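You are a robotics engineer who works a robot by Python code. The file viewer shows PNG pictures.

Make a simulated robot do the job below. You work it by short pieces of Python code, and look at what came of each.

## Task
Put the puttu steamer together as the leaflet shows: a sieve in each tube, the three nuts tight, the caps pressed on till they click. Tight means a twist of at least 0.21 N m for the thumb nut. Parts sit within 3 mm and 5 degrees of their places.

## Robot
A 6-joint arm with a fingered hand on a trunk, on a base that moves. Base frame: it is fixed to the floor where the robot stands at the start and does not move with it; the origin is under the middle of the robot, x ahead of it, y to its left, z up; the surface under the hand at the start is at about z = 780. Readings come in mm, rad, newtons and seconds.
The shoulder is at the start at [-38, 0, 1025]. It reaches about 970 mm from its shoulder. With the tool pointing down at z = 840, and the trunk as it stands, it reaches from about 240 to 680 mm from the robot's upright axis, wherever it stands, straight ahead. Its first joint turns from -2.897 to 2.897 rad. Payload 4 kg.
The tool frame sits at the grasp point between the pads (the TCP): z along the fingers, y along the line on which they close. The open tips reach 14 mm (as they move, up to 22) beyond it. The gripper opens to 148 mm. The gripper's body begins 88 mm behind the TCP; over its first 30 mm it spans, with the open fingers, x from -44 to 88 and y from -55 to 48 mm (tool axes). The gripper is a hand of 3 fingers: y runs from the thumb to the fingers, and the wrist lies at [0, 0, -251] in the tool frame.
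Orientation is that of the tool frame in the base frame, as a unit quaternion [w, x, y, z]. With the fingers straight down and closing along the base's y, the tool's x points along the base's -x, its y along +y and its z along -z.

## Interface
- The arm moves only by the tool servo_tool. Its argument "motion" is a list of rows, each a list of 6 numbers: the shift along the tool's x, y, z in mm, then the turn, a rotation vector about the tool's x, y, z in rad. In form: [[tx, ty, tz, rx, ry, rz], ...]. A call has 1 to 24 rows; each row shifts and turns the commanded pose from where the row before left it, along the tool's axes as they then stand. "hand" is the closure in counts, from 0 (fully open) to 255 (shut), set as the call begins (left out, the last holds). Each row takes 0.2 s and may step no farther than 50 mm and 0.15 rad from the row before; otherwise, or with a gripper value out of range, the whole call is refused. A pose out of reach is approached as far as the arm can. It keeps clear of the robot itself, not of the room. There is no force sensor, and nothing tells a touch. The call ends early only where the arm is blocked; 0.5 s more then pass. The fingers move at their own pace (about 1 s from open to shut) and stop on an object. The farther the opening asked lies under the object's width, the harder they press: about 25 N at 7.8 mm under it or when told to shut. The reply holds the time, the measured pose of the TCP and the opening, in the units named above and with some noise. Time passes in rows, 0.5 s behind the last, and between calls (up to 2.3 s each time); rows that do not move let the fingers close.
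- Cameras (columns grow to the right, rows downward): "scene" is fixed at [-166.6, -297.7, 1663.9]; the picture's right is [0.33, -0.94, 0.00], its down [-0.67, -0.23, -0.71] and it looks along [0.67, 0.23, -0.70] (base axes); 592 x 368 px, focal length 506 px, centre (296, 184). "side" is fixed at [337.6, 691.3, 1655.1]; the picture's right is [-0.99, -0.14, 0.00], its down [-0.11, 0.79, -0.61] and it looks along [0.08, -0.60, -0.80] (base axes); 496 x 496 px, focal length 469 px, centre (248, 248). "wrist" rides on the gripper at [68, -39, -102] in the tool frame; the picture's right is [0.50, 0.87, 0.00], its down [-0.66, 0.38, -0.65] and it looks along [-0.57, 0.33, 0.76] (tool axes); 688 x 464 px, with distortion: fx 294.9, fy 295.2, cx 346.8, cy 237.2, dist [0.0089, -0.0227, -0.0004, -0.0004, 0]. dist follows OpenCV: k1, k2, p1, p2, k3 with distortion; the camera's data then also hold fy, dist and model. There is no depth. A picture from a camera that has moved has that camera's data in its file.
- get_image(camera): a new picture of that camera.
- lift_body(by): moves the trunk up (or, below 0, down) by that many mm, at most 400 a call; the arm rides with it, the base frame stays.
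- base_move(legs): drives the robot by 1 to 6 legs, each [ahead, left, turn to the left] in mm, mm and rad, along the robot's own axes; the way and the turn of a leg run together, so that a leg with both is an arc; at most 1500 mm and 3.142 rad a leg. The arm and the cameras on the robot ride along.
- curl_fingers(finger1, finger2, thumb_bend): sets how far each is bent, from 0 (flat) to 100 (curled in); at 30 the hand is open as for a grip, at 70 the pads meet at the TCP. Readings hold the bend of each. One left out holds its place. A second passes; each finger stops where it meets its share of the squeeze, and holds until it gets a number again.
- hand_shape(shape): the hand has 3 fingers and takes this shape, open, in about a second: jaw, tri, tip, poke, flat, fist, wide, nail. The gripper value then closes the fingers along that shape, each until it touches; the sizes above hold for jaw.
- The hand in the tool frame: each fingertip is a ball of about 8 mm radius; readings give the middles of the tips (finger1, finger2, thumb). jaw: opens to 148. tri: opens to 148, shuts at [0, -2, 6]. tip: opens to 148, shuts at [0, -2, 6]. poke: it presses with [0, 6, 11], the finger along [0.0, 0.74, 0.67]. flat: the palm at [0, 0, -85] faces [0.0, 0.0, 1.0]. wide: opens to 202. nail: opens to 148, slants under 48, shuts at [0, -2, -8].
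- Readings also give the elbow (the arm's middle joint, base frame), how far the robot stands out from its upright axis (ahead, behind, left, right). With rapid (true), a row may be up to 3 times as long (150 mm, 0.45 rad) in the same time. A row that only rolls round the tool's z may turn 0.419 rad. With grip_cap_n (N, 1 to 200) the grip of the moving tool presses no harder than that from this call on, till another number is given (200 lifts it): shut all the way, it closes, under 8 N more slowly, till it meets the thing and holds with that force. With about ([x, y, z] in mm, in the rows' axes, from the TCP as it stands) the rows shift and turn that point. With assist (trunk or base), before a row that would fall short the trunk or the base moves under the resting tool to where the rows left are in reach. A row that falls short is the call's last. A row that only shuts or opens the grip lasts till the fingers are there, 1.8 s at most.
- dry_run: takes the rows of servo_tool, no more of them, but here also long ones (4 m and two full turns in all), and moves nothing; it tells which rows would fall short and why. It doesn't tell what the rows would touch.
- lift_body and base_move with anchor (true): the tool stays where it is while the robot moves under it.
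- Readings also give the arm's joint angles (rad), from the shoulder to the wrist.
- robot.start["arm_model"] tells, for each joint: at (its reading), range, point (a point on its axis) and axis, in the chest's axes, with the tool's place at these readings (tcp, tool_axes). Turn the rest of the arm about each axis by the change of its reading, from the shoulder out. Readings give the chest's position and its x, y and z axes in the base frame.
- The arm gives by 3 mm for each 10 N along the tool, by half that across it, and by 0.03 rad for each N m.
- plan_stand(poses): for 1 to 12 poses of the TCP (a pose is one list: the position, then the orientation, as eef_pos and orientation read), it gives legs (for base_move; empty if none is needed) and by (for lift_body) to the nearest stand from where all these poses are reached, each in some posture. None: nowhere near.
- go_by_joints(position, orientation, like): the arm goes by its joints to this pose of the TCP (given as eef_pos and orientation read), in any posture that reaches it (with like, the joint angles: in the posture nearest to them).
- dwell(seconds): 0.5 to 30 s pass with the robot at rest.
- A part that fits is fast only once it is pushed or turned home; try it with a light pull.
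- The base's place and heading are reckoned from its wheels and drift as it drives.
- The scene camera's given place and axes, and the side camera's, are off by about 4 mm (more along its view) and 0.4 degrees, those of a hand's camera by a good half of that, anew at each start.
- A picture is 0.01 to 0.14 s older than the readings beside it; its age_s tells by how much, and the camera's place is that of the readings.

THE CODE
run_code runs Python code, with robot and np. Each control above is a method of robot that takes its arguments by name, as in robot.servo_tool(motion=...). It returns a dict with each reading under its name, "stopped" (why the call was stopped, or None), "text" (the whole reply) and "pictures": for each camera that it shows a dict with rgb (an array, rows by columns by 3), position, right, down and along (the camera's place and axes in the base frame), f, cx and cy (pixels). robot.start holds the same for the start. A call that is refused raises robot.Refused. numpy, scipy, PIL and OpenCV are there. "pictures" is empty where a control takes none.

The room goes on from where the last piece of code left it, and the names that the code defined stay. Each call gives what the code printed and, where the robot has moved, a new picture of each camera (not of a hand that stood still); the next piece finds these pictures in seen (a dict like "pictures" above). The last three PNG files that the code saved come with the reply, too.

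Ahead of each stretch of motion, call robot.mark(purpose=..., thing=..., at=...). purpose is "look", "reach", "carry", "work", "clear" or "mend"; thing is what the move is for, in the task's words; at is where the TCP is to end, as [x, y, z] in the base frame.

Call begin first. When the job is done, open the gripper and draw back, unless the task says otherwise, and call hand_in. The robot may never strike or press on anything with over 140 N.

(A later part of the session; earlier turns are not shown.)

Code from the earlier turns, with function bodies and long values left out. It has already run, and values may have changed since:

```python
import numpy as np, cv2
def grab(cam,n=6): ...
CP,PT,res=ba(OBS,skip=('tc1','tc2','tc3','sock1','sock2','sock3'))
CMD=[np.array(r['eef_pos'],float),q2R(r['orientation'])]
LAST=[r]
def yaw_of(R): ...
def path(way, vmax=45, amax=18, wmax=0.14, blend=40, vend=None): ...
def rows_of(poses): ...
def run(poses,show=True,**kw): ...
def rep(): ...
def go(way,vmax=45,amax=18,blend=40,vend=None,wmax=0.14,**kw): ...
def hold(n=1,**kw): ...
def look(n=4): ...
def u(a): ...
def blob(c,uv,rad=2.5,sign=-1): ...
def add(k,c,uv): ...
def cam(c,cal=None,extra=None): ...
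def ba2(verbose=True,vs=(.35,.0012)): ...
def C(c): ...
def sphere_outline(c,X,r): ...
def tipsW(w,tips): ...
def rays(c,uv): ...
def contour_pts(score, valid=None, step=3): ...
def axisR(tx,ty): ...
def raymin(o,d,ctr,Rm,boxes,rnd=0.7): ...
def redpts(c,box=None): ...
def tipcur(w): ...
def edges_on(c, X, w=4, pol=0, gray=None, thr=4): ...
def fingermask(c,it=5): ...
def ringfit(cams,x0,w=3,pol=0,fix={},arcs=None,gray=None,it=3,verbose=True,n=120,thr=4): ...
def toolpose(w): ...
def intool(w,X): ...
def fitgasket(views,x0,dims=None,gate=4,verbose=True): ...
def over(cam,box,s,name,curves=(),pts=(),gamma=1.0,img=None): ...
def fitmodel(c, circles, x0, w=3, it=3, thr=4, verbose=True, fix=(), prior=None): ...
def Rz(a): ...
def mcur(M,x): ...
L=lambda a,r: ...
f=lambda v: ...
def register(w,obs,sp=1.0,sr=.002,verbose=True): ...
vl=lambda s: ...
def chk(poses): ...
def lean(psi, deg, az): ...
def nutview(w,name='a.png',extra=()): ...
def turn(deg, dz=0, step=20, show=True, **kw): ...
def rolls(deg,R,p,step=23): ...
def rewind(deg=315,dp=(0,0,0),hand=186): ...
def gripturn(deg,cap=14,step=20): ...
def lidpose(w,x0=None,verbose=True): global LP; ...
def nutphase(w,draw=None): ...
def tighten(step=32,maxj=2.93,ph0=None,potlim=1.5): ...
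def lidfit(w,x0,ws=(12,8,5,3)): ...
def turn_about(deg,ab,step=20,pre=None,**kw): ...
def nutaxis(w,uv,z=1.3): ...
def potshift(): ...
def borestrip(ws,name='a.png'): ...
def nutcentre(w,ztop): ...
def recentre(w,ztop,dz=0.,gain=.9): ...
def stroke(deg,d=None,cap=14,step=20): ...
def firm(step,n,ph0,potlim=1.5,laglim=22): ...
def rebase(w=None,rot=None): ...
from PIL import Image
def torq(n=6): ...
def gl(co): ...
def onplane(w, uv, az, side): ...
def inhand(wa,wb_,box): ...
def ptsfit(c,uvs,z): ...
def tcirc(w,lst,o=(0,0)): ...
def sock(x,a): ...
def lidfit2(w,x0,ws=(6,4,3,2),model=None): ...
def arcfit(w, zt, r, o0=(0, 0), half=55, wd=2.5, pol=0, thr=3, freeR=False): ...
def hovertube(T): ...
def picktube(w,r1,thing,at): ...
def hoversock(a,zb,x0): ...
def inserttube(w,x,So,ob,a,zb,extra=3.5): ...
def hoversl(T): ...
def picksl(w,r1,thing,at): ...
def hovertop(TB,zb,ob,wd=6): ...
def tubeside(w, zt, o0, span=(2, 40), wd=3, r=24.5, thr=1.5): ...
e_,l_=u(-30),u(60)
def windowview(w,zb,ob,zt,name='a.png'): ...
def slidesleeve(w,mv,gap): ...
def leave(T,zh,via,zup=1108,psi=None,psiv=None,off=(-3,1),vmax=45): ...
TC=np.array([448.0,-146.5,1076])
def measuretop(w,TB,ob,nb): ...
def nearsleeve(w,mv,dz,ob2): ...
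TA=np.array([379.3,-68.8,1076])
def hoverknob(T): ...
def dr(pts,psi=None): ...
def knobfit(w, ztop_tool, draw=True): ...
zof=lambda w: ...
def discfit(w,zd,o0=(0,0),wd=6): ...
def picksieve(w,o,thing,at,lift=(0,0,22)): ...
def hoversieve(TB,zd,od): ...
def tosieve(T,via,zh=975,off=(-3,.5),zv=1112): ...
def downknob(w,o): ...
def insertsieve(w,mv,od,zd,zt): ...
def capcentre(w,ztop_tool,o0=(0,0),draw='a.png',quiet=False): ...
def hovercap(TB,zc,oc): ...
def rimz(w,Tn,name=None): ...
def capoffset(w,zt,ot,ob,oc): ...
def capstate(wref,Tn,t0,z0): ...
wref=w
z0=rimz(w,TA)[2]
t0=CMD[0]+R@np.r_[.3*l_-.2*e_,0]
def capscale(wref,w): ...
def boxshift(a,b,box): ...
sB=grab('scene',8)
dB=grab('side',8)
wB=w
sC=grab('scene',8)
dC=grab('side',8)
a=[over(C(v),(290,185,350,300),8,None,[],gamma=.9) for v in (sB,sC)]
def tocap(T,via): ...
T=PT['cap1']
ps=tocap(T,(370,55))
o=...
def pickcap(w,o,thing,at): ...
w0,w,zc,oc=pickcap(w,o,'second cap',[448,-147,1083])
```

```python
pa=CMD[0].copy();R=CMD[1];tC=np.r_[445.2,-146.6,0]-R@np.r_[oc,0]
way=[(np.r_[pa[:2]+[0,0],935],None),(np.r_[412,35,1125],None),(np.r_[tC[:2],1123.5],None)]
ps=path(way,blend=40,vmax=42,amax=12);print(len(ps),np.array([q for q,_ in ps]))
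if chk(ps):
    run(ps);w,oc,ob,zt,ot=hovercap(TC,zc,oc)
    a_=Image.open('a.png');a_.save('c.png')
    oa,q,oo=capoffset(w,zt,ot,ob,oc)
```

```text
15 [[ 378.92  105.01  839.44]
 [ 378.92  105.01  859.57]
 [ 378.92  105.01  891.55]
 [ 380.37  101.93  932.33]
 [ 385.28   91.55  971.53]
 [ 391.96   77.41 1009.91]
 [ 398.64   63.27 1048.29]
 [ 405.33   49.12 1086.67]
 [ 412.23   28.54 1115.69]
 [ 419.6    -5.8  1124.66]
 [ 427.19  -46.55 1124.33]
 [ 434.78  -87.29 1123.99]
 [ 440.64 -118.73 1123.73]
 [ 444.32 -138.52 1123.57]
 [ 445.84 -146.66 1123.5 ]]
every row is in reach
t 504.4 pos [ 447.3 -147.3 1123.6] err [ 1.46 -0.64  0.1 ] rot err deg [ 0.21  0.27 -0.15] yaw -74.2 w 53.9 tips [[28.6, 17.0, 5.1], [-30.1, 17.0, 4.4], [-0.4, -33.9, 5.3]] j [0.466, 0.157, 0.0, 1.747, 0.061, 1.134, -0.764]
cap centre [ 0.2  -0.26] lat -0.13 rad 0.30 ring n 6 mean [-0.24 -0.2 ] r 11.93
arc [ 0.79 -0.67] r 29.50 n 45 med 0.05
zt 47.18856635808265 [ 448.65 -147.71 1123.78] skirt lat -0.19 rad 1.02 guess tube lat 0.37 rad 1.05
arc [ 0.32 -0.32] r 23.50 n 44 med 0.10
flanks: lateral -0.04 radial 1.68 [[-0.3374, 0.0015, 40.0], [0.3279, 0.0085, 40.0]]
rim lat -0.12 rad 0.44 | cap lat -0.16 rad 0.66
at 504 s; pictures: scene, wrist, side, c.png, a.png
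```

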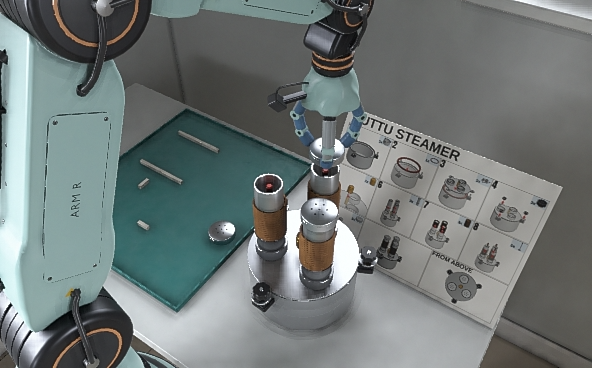

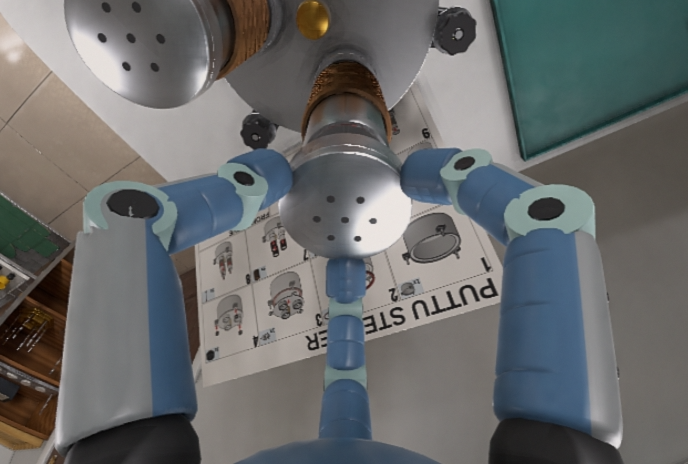

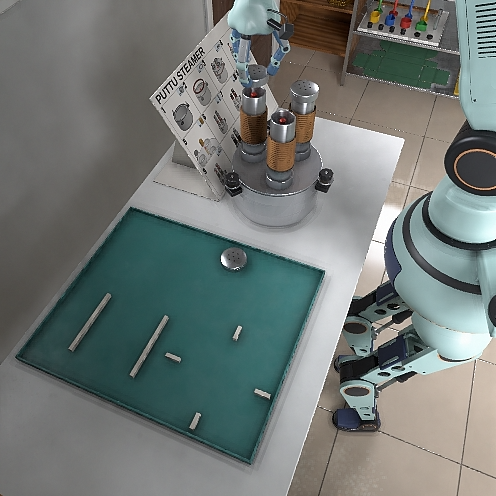

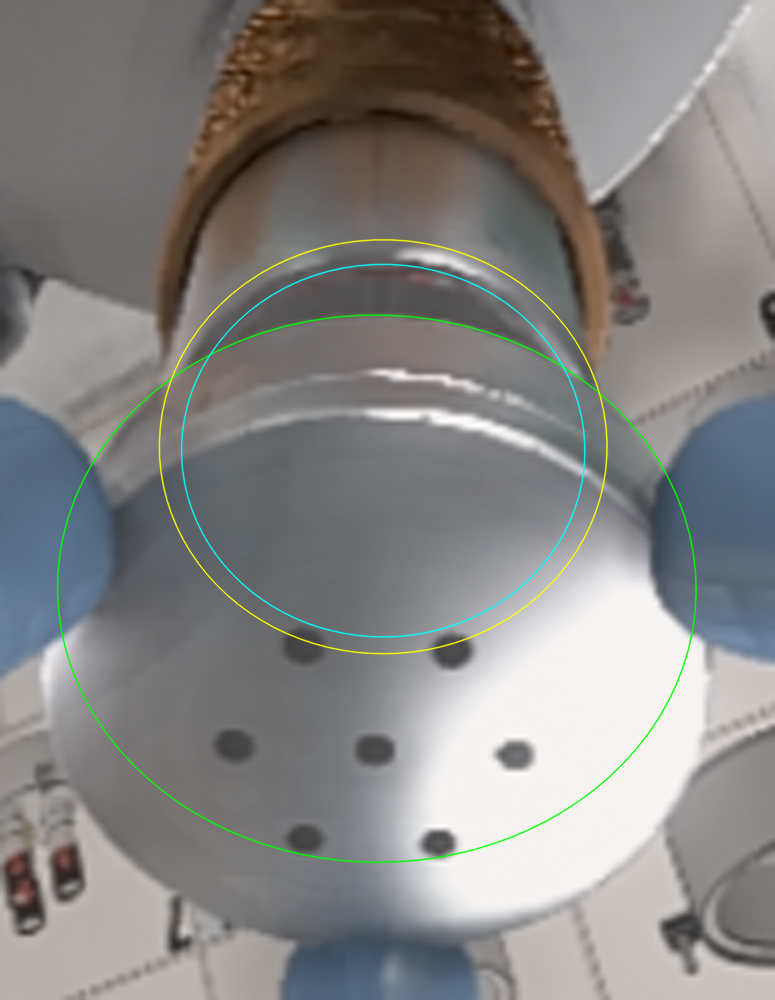

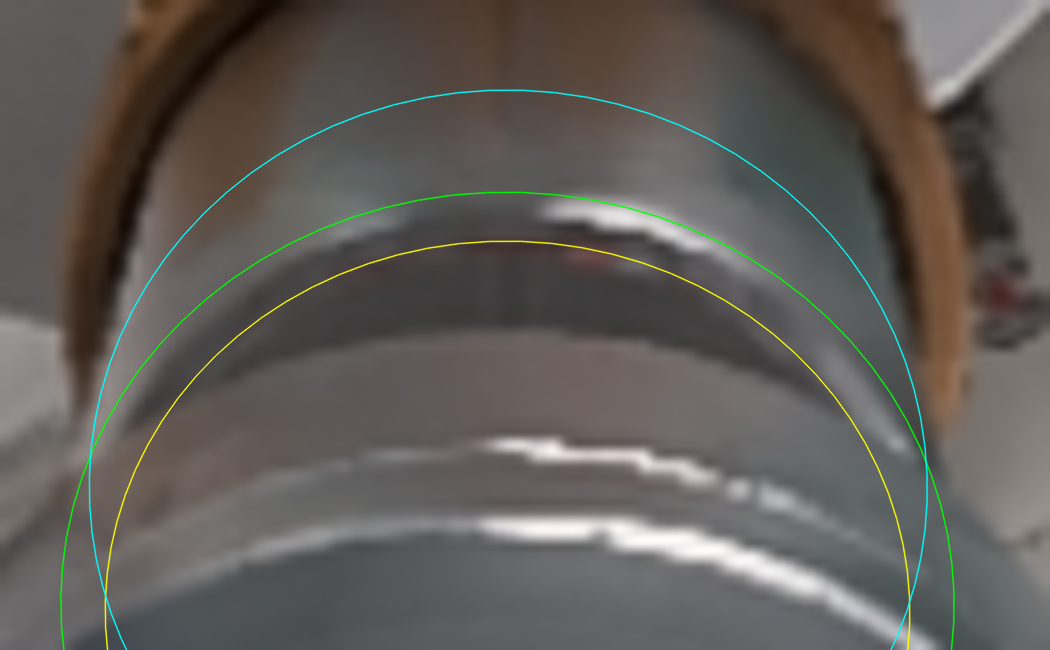

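```python
def capdown(w,mv,gap,oo,qref):
    wh=w;R=toolpose(w)[1];t=CMD[0]+R@np.r_[mv,0];t[2]=CMD[0][2]-(gap-3.8)
    go([(t,None)],vmax=12,amax=8)
    w=look(5);zt=zof(w)-1076.5;print('zt',zt,'cap in hand',capscale(wh,w))
    q=tubeside(w,zt,oo,span=(22,38),wd=2.5);print('lateral off %.2f'%((q-oo)@l_),'radial change %.2f'%((q-qref)@e_))
    over(C(w),(280,80,415,200),6,'b.png',tcirc(w,[(zt+20,24.5),(zt+41,24.5),(zt+41,29.3)],oo),gamma=.9)
    return w,q,zt
def cappress(w,mv,gap,thing):
    robot.mark(purpose='work',thing=thing,at=[float(CMD[0][0]),float(CMD[0][1]),1084.])
    wref=w;R=toolpose(w)[1];t0=CMD[0]+R@np.r_[mv,0];t0[2]=CMD[0][2];z0=zof(w)
    def st():
        w=look(3);k=capscale(wref,w);print('   commanded %.1f went %.1f cap rose in hand %.1f'%(t0[2]-CMD[0][2],z0-zof(w),k[0]),k[1:],LAST[0]['grip_width']);return w,z0-zof(w)-k[0]
    run([(t0+[0,0,-z_],CMD[1]) for z_ in (gap*.6,gap+1,gap+3.5,gap+5.5)],hand=255,grip_cap_n=24,show=False);w,g=st()
    if g>gap+2.5:
        run([(t0+[0,0,-z_],CMD[1]) for z_ in (gap+8.5,gap+11.5,gap+15,gap+19)],show=False);w,g=st()
    print('on by %.1f'%(g-gap))
    over(C(w),(260,80,435,290),5,'a.png',[],gamma=.9);return w,wref,t0,z0
w,q2,zt=capdown(w,-.1*e_,zt-(zc+17.8),oo,q)
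lat=(q2-oo)@l_
if abs(lat)<1.3:
    gap=zt-(zc+17.8);w,wref,t0,z0=cappress(w,lat*.7*l_,gap,'second cap')
```

```text
t 505.5 pos [ 447.5 -147.4 1094.8] err [ 1.59 -0.67 -0.73] rot err deg [ 0.14  0.18 -0.15] yaw -74.2 w 53.9 tips [[28.6, 17.0, 5.1], [-28.4, 17.0, 4.8], [-0.4, -33.9, 5.3]] j [0.461, 0.183, 0.0, 1.798, 0.061, 1.058, -0.763]
zt 18.42486197908147 cap in hand (np.float64(0.04211875576601298), array([0.16, 0.  ]), np.int64(7))
flanks: lateral -0.50 radial 2.50 [[-0.3473, 0.0011, 40.0], [0.3256, 0.0057, 38.0]]
lateral off -0.34 radial change 0.82
   commanded 8.5 went 9.2 cap rose in hand -0.2 (array([1.16, 0.2 ]), np.int64(7)) 53.3
   commanded 22.0 went 12.5 cap rose in hand 0.9 (array([0.95, 1.77]), np.int64(7)) 54.0
on by 8.6
at 508 s; pictures: scene, wrist, side, b.png, a.png
```

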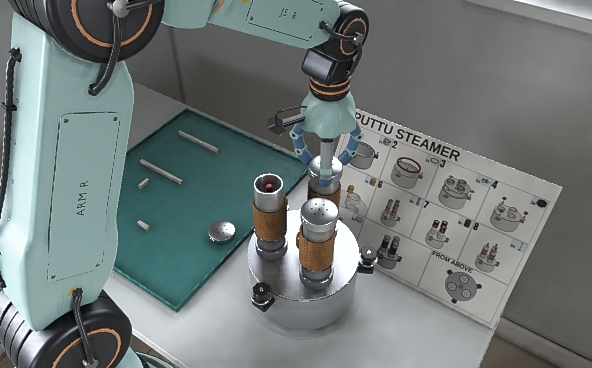

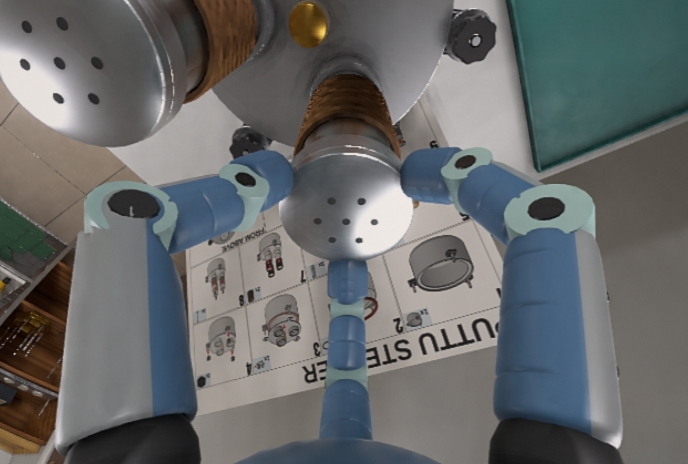

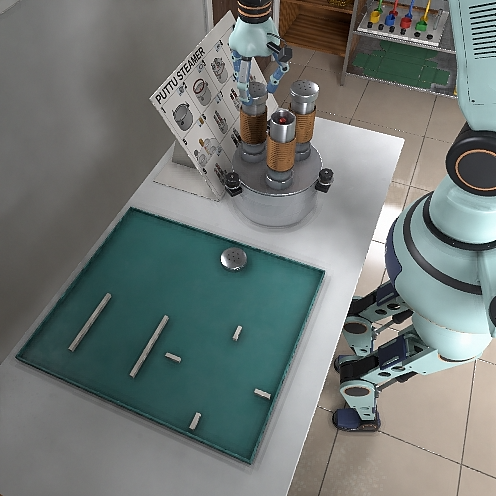

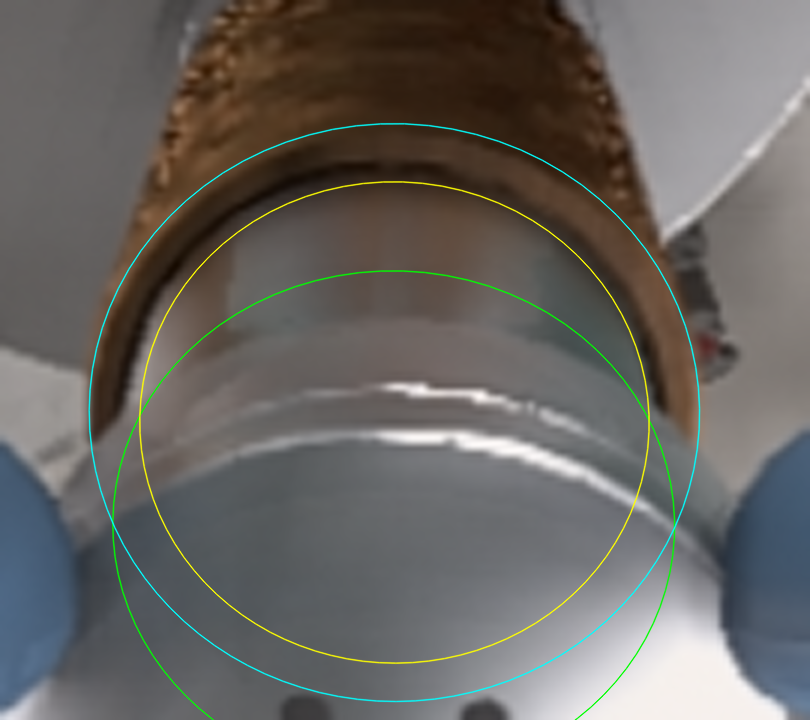

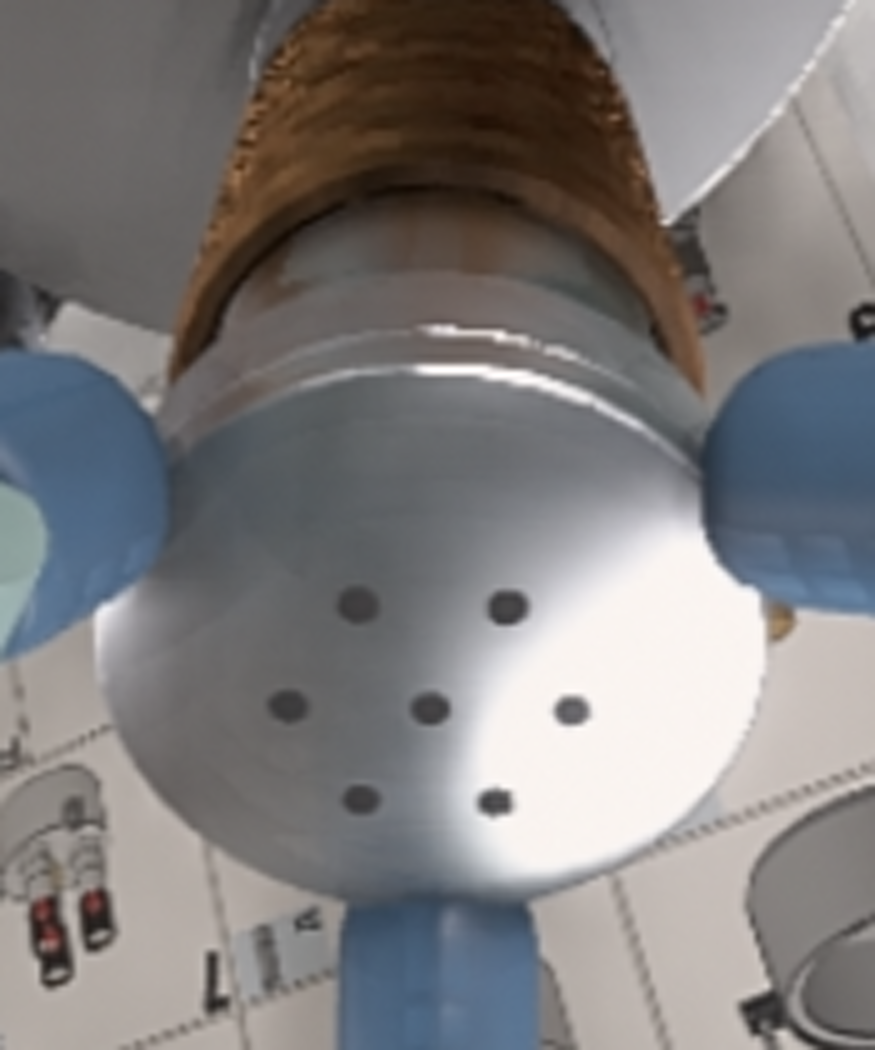

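```python
def cappull(w,wref,t0,z0,stop,sbox,dbox):
    run([(t0+[0,0,-z_],CMD[1]) for z_ in (stop+5,stop+1.5,stop-.5)],show=False)
    wB=look(4);sB=grab('scene',8);dB=grab('side',8);sB['name']='scene';dB['name']='side'
    run([(t0+[0,0,-z_],CMD[1]) for z_ in (stop-2.5,stop-4.3)],show=False)
    w=look(4);sC=grab('scene',8);dC=grab('side',8);sC['name']='scene';dC['name']='side'
    print('hand rose',zof(w)-zof(wB),'cap in hand',capscale(wB,w))
    print('sleeve in scene',boxshift(sB,sC,sbox),'sleeve in side',boxshift(dB,dC,dbox))
    print('sleeve edge in wrist',boxshift(wB,w,(318,104,378,126)),'skirt edge in wrist',boxshift(wB,w,(318,128,378,160)))
    a=[over(C(v),(280,50,435,200),4,None,[],gamma=.9) for v in (wB,w)];Image.fromarray(np.hstack(a)).save('a.png')
    b=[over(C(v),(dbox[0]-12,dbox[1]-35,dbox[2]+12,dbox[3]+20),9,None,[],gamma=.9) for v in (dB,dC)];Image.fromarray(np.hstack(b)).save('b.png')
    return w,wB,sB,sC,dB,dC
w,wB,sB,sC,dB,dC=cappull(w,wref,t0,z0,10.8,(333,188,343,204),(243,116,264,150))
```

```text
hand rose 2.4611497498171957 cap in hand (np.float64(-0.44463644927837664), array([-0.  , -0.36]), np.int64(7))
sleeve in scene [-0.05 -0.55] sleeve in side [ 0.05 -1.08]
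sleeve edge in wrist [-0.06 -0.26] skirt edge in wrist [ 0.11 -0.21]
at 509 s; pictures: scene, wrist, side, a.png, b.png
```

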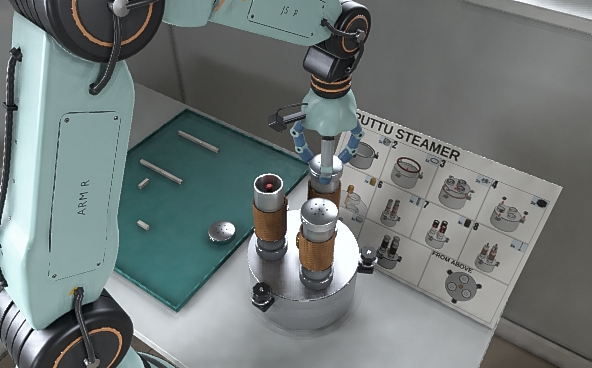

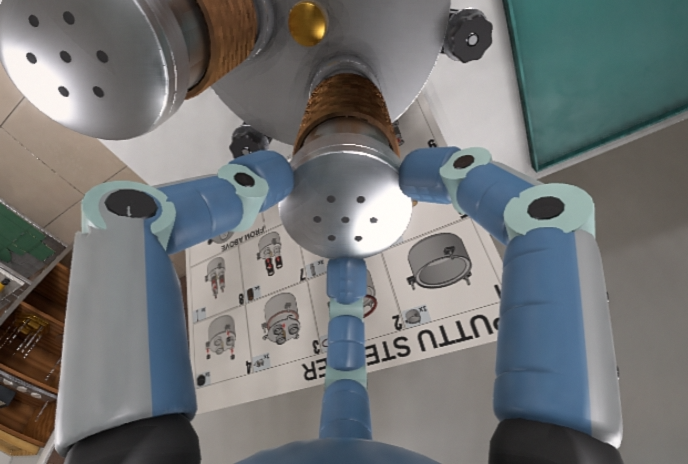

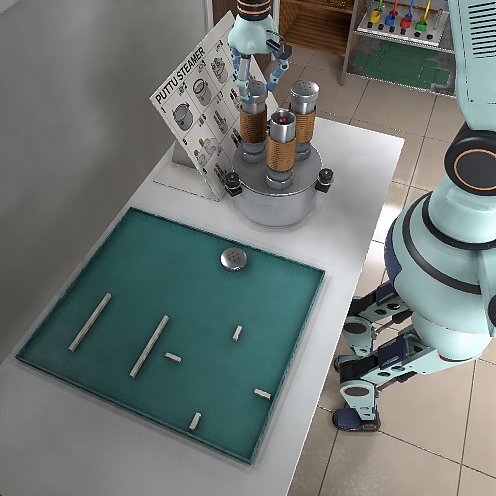

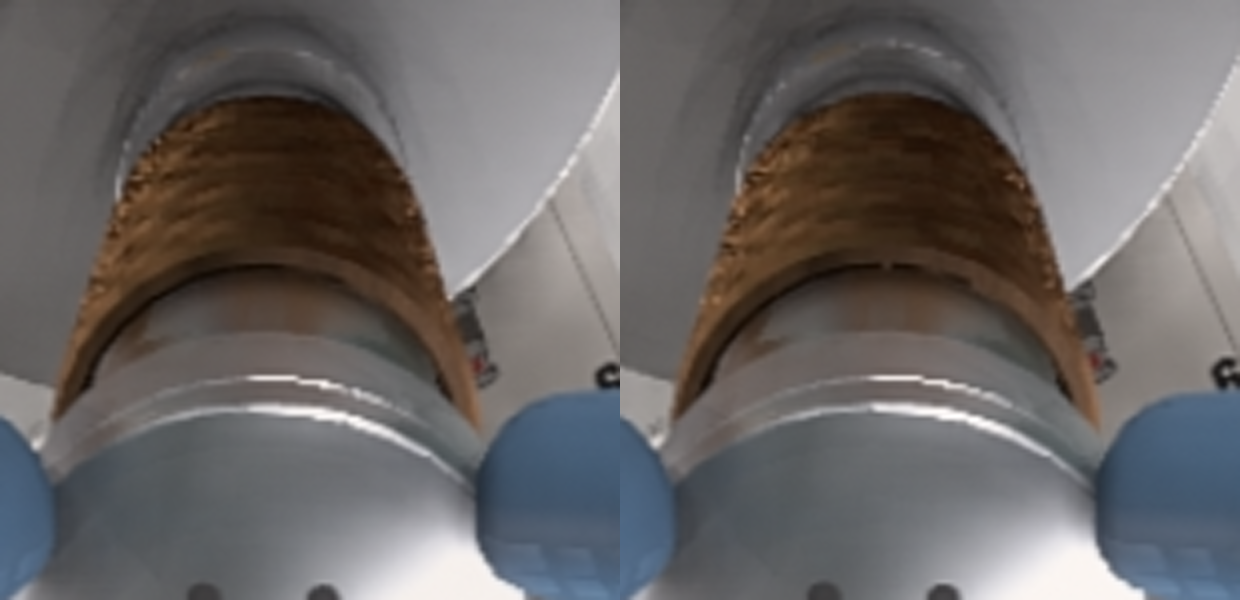

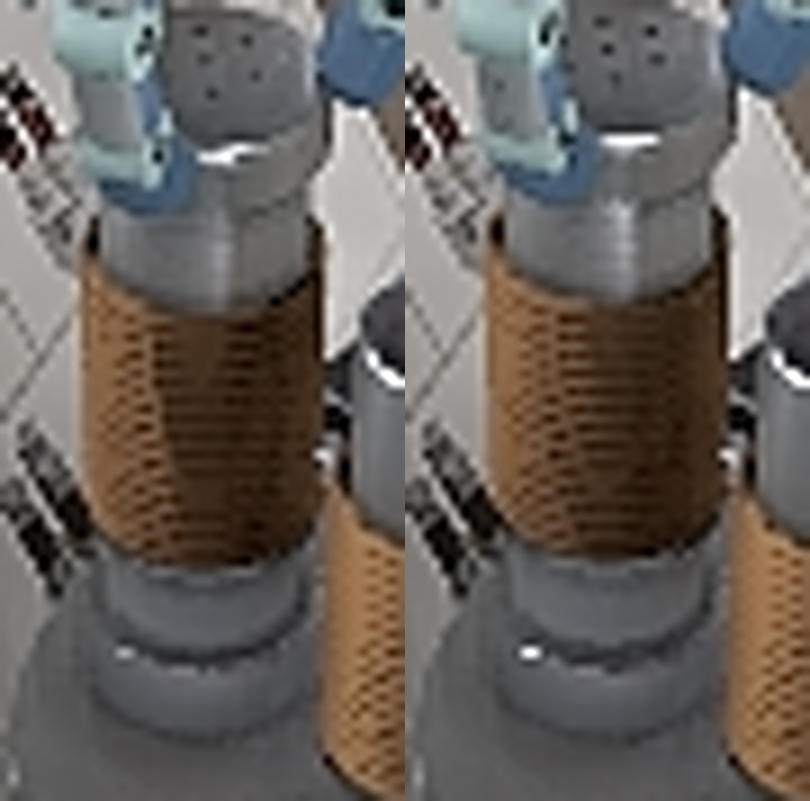

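```python
run([(t0+[0,0,-z_],CMD[1]) for z_ in (9,12,14)],show=False)
T=PT['cap2'];ps=tocap(T,(455,20));print(len(ps),np.array([q for q,_ in ps]))
if chk(ps):
    robot.mark(purpose='reach',thing='third cap',at=[461,84,806])
    run(ps,hand=131)
    w=look(5);o=capcentre(w,zof(w)-809.1)
    s=grab('scene',6);s['name']='scene'
    over(C(s),(235,145,375,310),6,'b.png',[])
```

```text
15 [[ 445.75 -146.9  1083.53]
 [ 445.75 -146.9  1093.36]
 [ 445.91 -143.98 1118.96]
 [ 447.75 -110.71 1125.83]
 [ 450.09  -68.62 1123.31]
 [ 452.42  -26.53 1120.79]
 [ 454.6    13.08 1115.12]
 [ 455.41   30.8  1081.79]
 [ 455.86   42.86 1041.32]
 [ 456.32   54.93 1000.85]
 [ 456.77   67.    960.38]
 [ 457.23   79.06  919.91]
 [ 457.45   85.    878.54]
 [ 457.45   85.    849.83]
 [ 457.45   85.    838.  ]]
every row is in reach
t 513.6 pos [459.4  85.7 837.6] err [ 1.95  0.7  -0.4 ] rot err deg [-0.02  0.16 -0.15] yaw -74.2 w 71.1 tips [[37.5, 21.8, 5.4], [-38.9, 21.3, 6.1], [-0.7, -43.5, 6.0]] j [-0.089, 0.588, 0.0, 2.059, -0.023, 0.377, -0.166]
cap centre [-1.98  0.99] lat -0.13 rad -2.21 ring n 7 mean [-3.92  2.  ] r 12.26
at 514 s; pictures: scene, wrist, side, a.png, b.png
```

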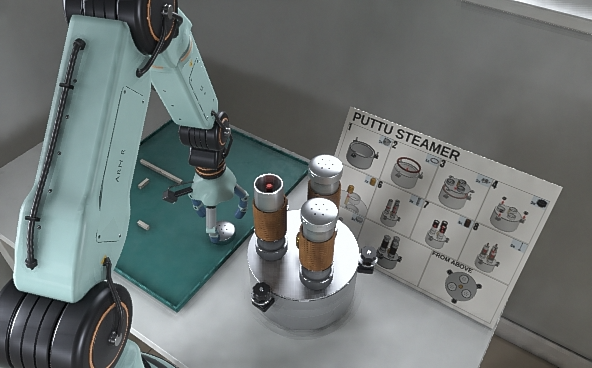

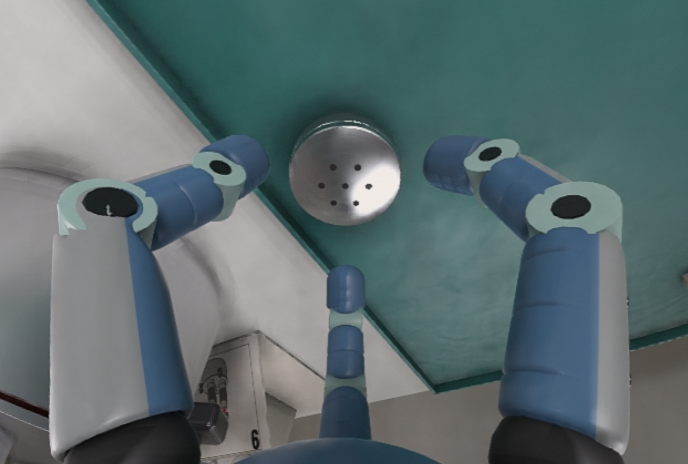

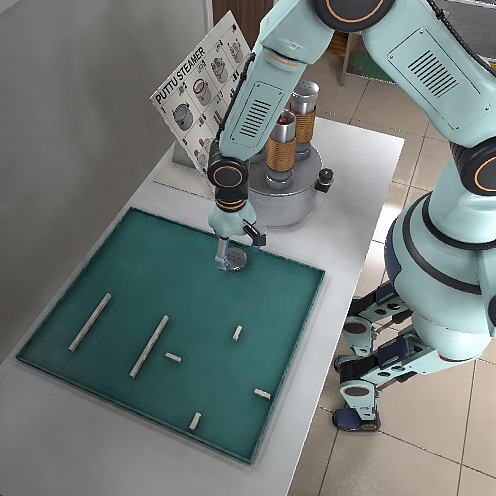

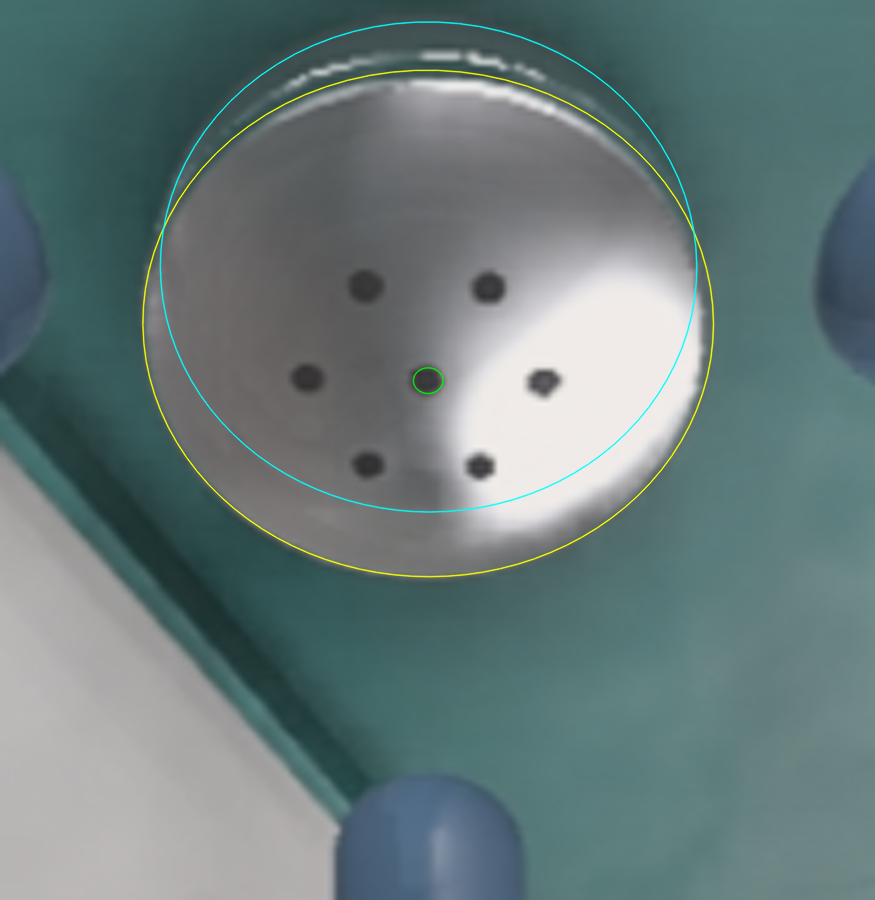

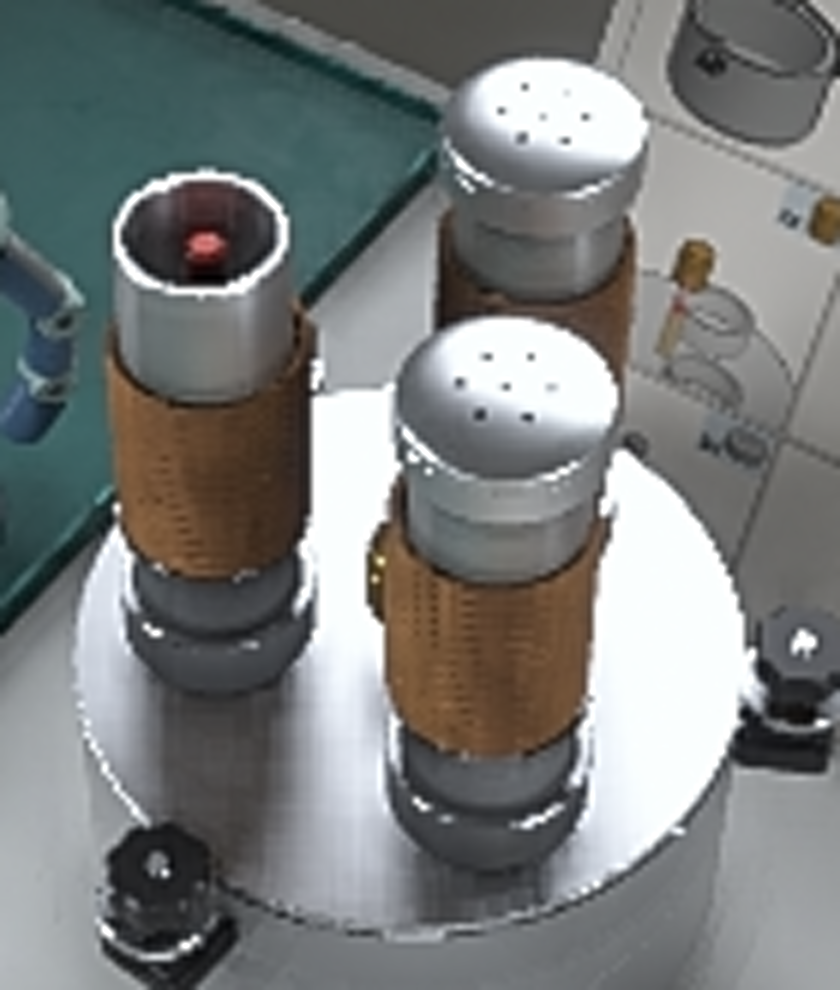

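```python
w0,w,zc,oc=pickcap(w,o,'third cap',[379,-69,1083])
pa=CMD[0].copy();R=CMD[1];tA=np.r_[376.7,-68.3,0]-R@np.r_[oc,0]
way=[(np.r_[pa[:2]+[0,0],950],None),(np.r_[428,25,1125],None),(np.r_[tA[:2],1123],None)]
ps=path(way,blend=40,vmax=42,amax=12);print(len(ps),np.array([q for q,_ in ps]))
k_=capscale(w0,w)
if np.abs(k_[1]).max()<2.5 and abs(k_[0])<1.5 and LAST[0]['grip_width']>52 and chk(ps):
    run(ps);w,oc,ob,zt,ot=hovercap(TA,zc,oc)
    a_=Image.open('a.png');a_.save('c.png')
    oa,q,oo=capoffset(w,zt,ot,ob,oc)
```

```text
t 514.8 pos [461.6  83.4 805. ] err [ 2.65  0.02 -0.64] rot err deg [ 0.07  0.09 -0.15] yaw -74.2 w 71.1 tips [[37.5, 21.8, 5.4], [-38.9, 21.3, 6.1], [-0.7, -43.5, 6.0]] j [-0.08, 0.674, 0.0, 2.035, -0.024, 0.316, -0.171]
cap centre [ 1.37 -0.74] lat 0.04 rad 1.56 ring n 6 mean [ 0.87 -0.78] r 12.09
z 804.9752821413631
t 515.9 pos [461.6  83.4 805. ] err [ 2.65  0.02 -0.64] rot err deg [ 0.07  0.09 -0.15] yaw -74.2 w 54.9 tips [[29.8, 17.6, 4.9], [-30.6, 17.8, 6.0], [-0.2, -33.7, 5.6]] j [-0.08, 0.674, 0.0, 2.035, -0.024, 0.316, -0.171]
cap centre [-0.16  1.81] lat 1.48 rad -1.04 ring n 6 mean [-0.62  1.79] r 12.09
t 517.2 pos [461.7  84.3 828.8] err [ 2.75  0.92 -0.84] rot err deg [ 0.    0.   -0.15] yaw -74.2 w 54.0 tips [[28.3, 17.5, 5.1], [-31.3, 17.8, 4.4], [0.4, -32.9, 5.5]] j [-0.082, 0.614, 0.0, 2.046, -0.021, 0.363, -0.173]
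cap centre [-0.31  2.17] lat 1.72 rad -1.35 ring n 6 mean [-0.84  2.12] r 12.02
zc -4.166541572693518 (np.float64(-1.0007246890742088), array([0.42, 0.64]), np.int64(7))
13 [[ 458.95   83.38  838.01]
 [ 458.95   83.38  858.35]
 [ 458.95   83.38  890.66]
 [ 458.42   82.38  932.34]
 [ 454.66   75.28  972.76]
 [ 447.98   62.68 1012.04]
 [ 441.05   49.61 1051.22]
 [ 434.1    36.51 1090.35]
 [ 423.03   16.47 1117.56]
 [ 404.8   -15.61 1124.13]
 [ 388.78  -43.66 1123.53]
 [ 378.69  -61.32 1123.16]
 [ 374.53  -68.59 1123.  ]]
every row is in reach
t 520.2 pos [ 377.6  -68.8 1122.7] err [ 3.07 -0.21 -0.3 ] rot err deg [ 0.07  0.09 -0.15] yaw -74.2 w 54.0 tips [[29.8, 16.7, 4.8], [-31.5, 17.4, 5.1], [0.4, -32.9, 5.5]] j [0.351, -0.082, 0.0, 2.056, 0.051, 1.059, -0.649]
cap centre [-0.01  1.86] lat 1.60 rad -0.93 ring n 6 mean [-0.46  1.88] r 12.01
arc [0.91 1.01] r 29.50 n 45 med 0.07
zt 45.4218425781587 [ 379.02  -69.18 1121.14] skirt lat 1.33 rad 0.28 guess tube lat 0.37 rad -0.20
arc [-0.49  1.5 ] r 23.50 n 44 med 0.06
flanks: lateral 1.18 radial 0.63 [[-0.3164, 0.0013, 40.0], [0.3393, 0.0047, 40.0]]
rim lat 1.05 rad -1.18 | cap lat 1.46 rad -0.33
at 520 s; pictures: scene, wrist, side, b.png, c.png, a.png
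```

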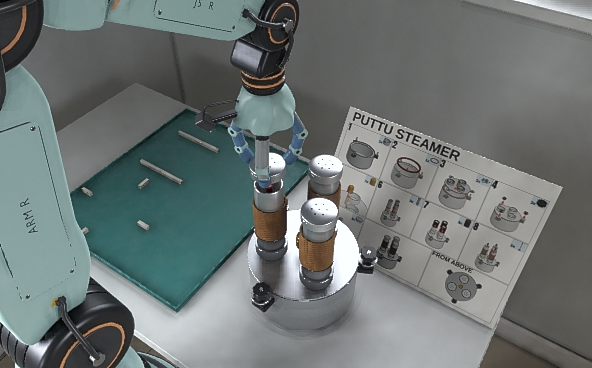

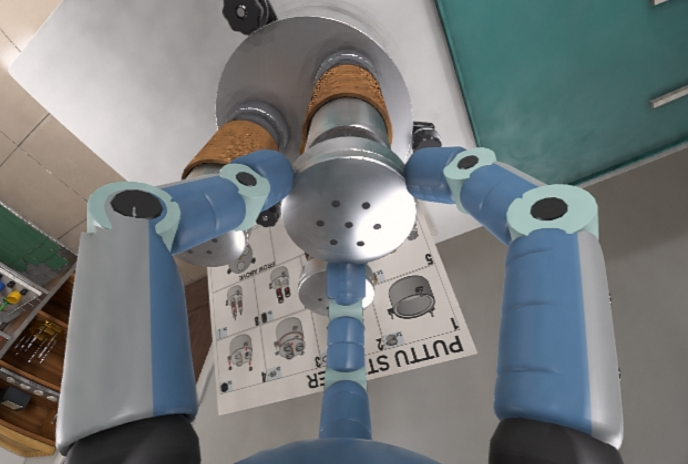

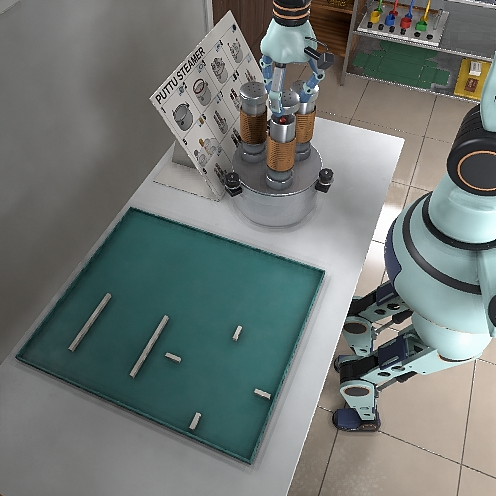

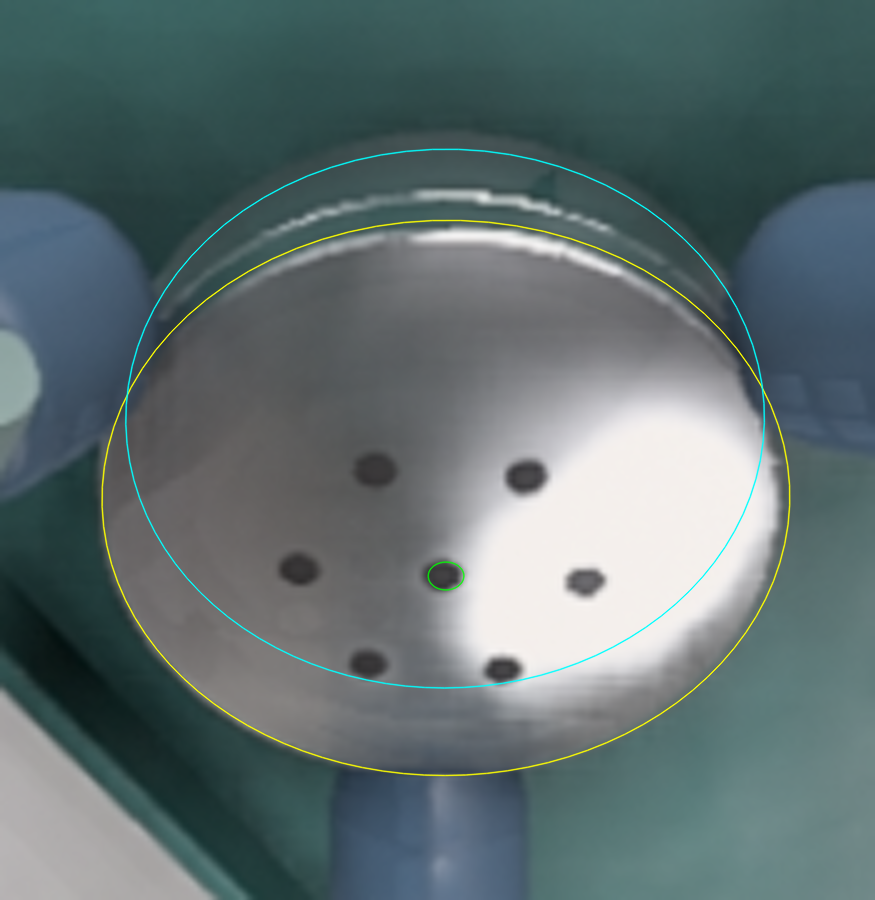

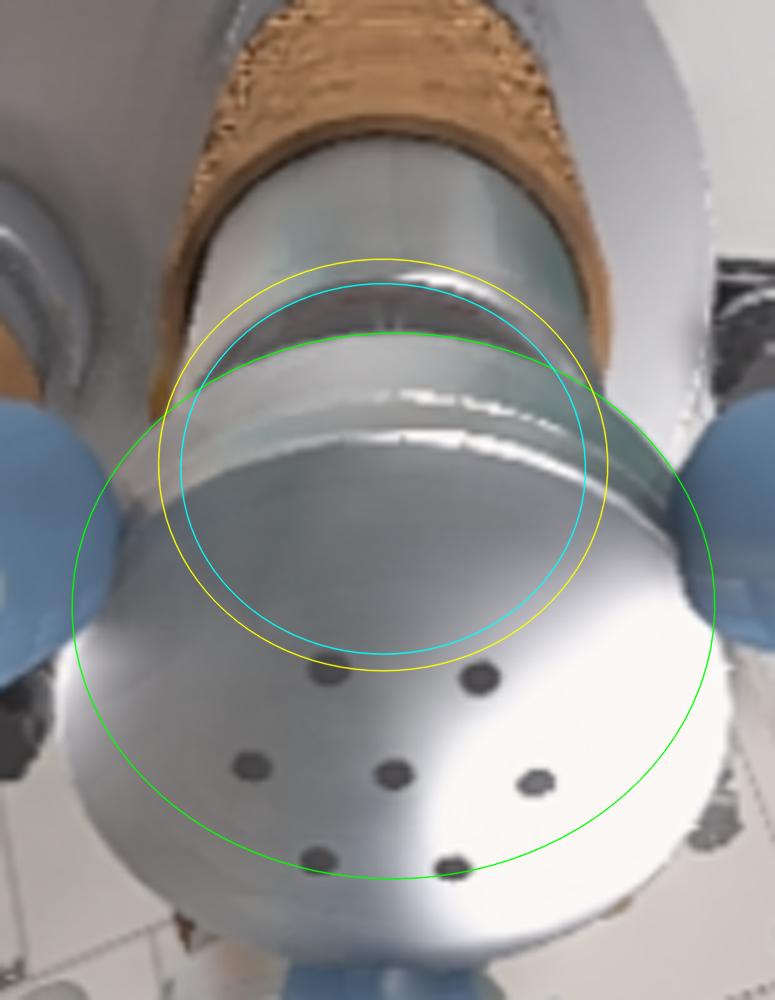

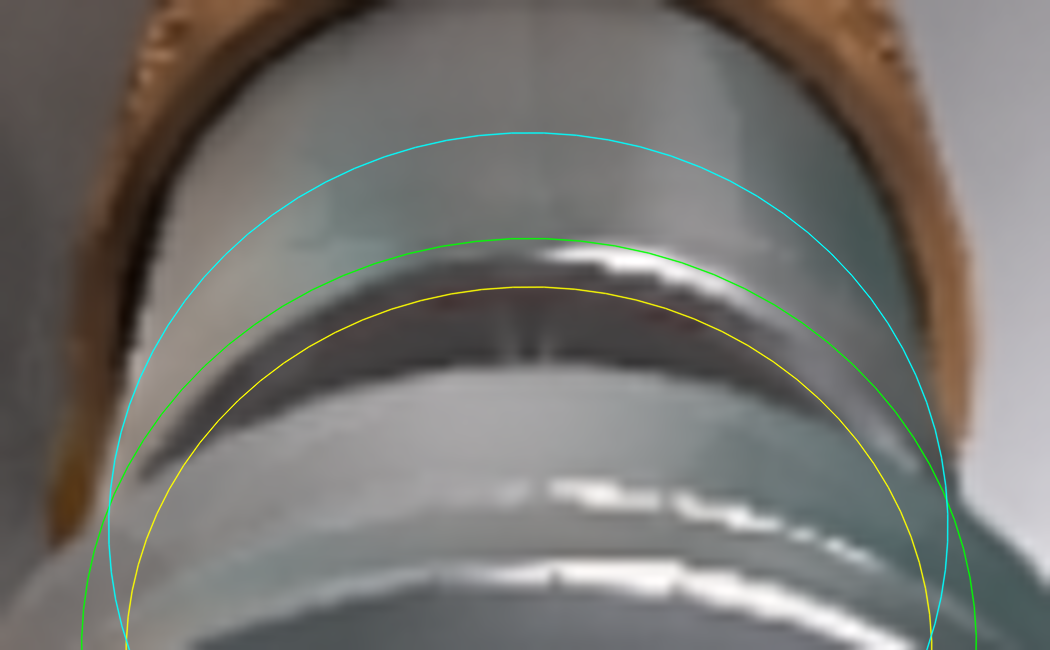

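```python
robot.mark(purpose='carry',thing='third cap',at=[374.5,-68.6,1095.])
w,q2,zt=capdown(w,-.35*l_-.7*e_,zt-(zc+17.8),oo,q)
lat=(q2-oo)@l_;gap=zt-(zc+17.8);print(lat,gap,CMD[0])
```

```text
t 521.5 pos [ 376.3  -69.4 1094.4] err [ 1.51 -0.07 -0.61] rot err deg [ 0.07  0.09 -0.15] yaw -74.2 w 54.0 tips [[29.8, 16.7, 4.8], [-31.5, 17.4, 5.1], [0.4, -32.9, 5.5]] j [0.349, -0.051, 0.0, 2.103, 0.051, 0.981, -0.649]
zt 17.64341676838285 cap in hand (np.float64(-0.12717262145972574), array([-0.03, -0.08]), np.int64(7))
flanks: lateral 1.85 radial 1.06 [[-0.3094, 0.0135, 39.0], [0.3501, 0.0042, 27.0]]
lateral off 0.39 radial change 0.43
0.38922618328430436 4.009958341076366 [ 374.79  -69.33 1095.01]
at 521 s; pictures: scene, wrist, side, b.png
```

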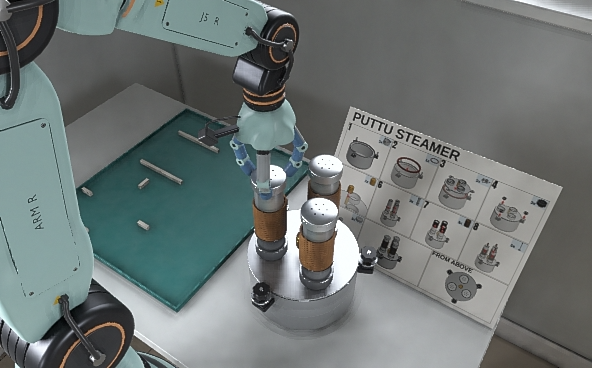

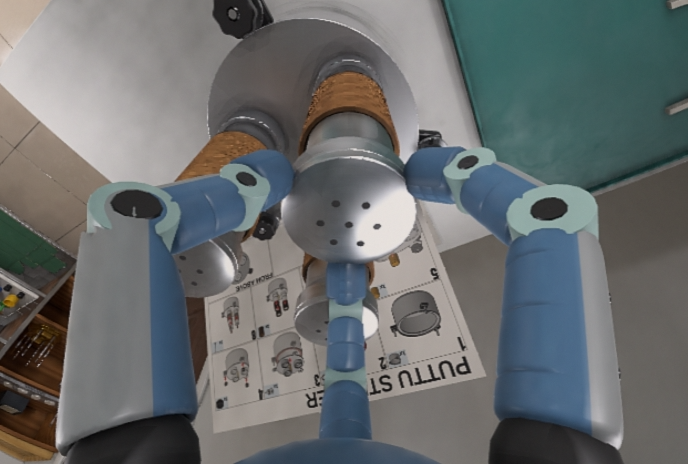

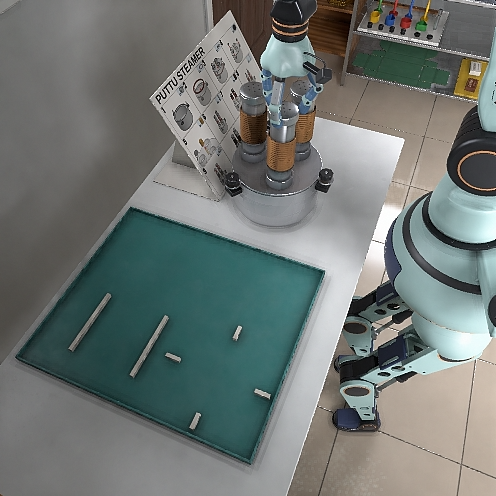

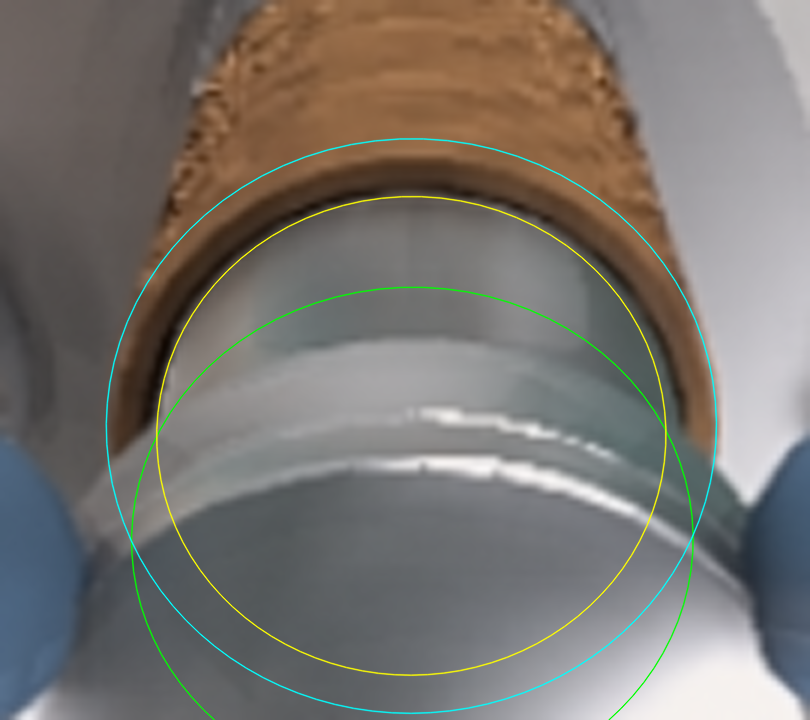

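```python
w,wref,t0,z0=cappress(w,lat*.7*l_,gap,'third cap')
```

```text
commanded 9.5 went 9.9 cap rose in hand -0.4 (array([ 0.65, -0.28]), np.int64(7)) 53.0
   commanded 23.0 went 14.9 cap rose in hand 2.4 (array([0.8, 2.8]), np.int64(7)) 54.0
on by 8.5
at 524 s; pictures: scene, wrist, side, a.png
```

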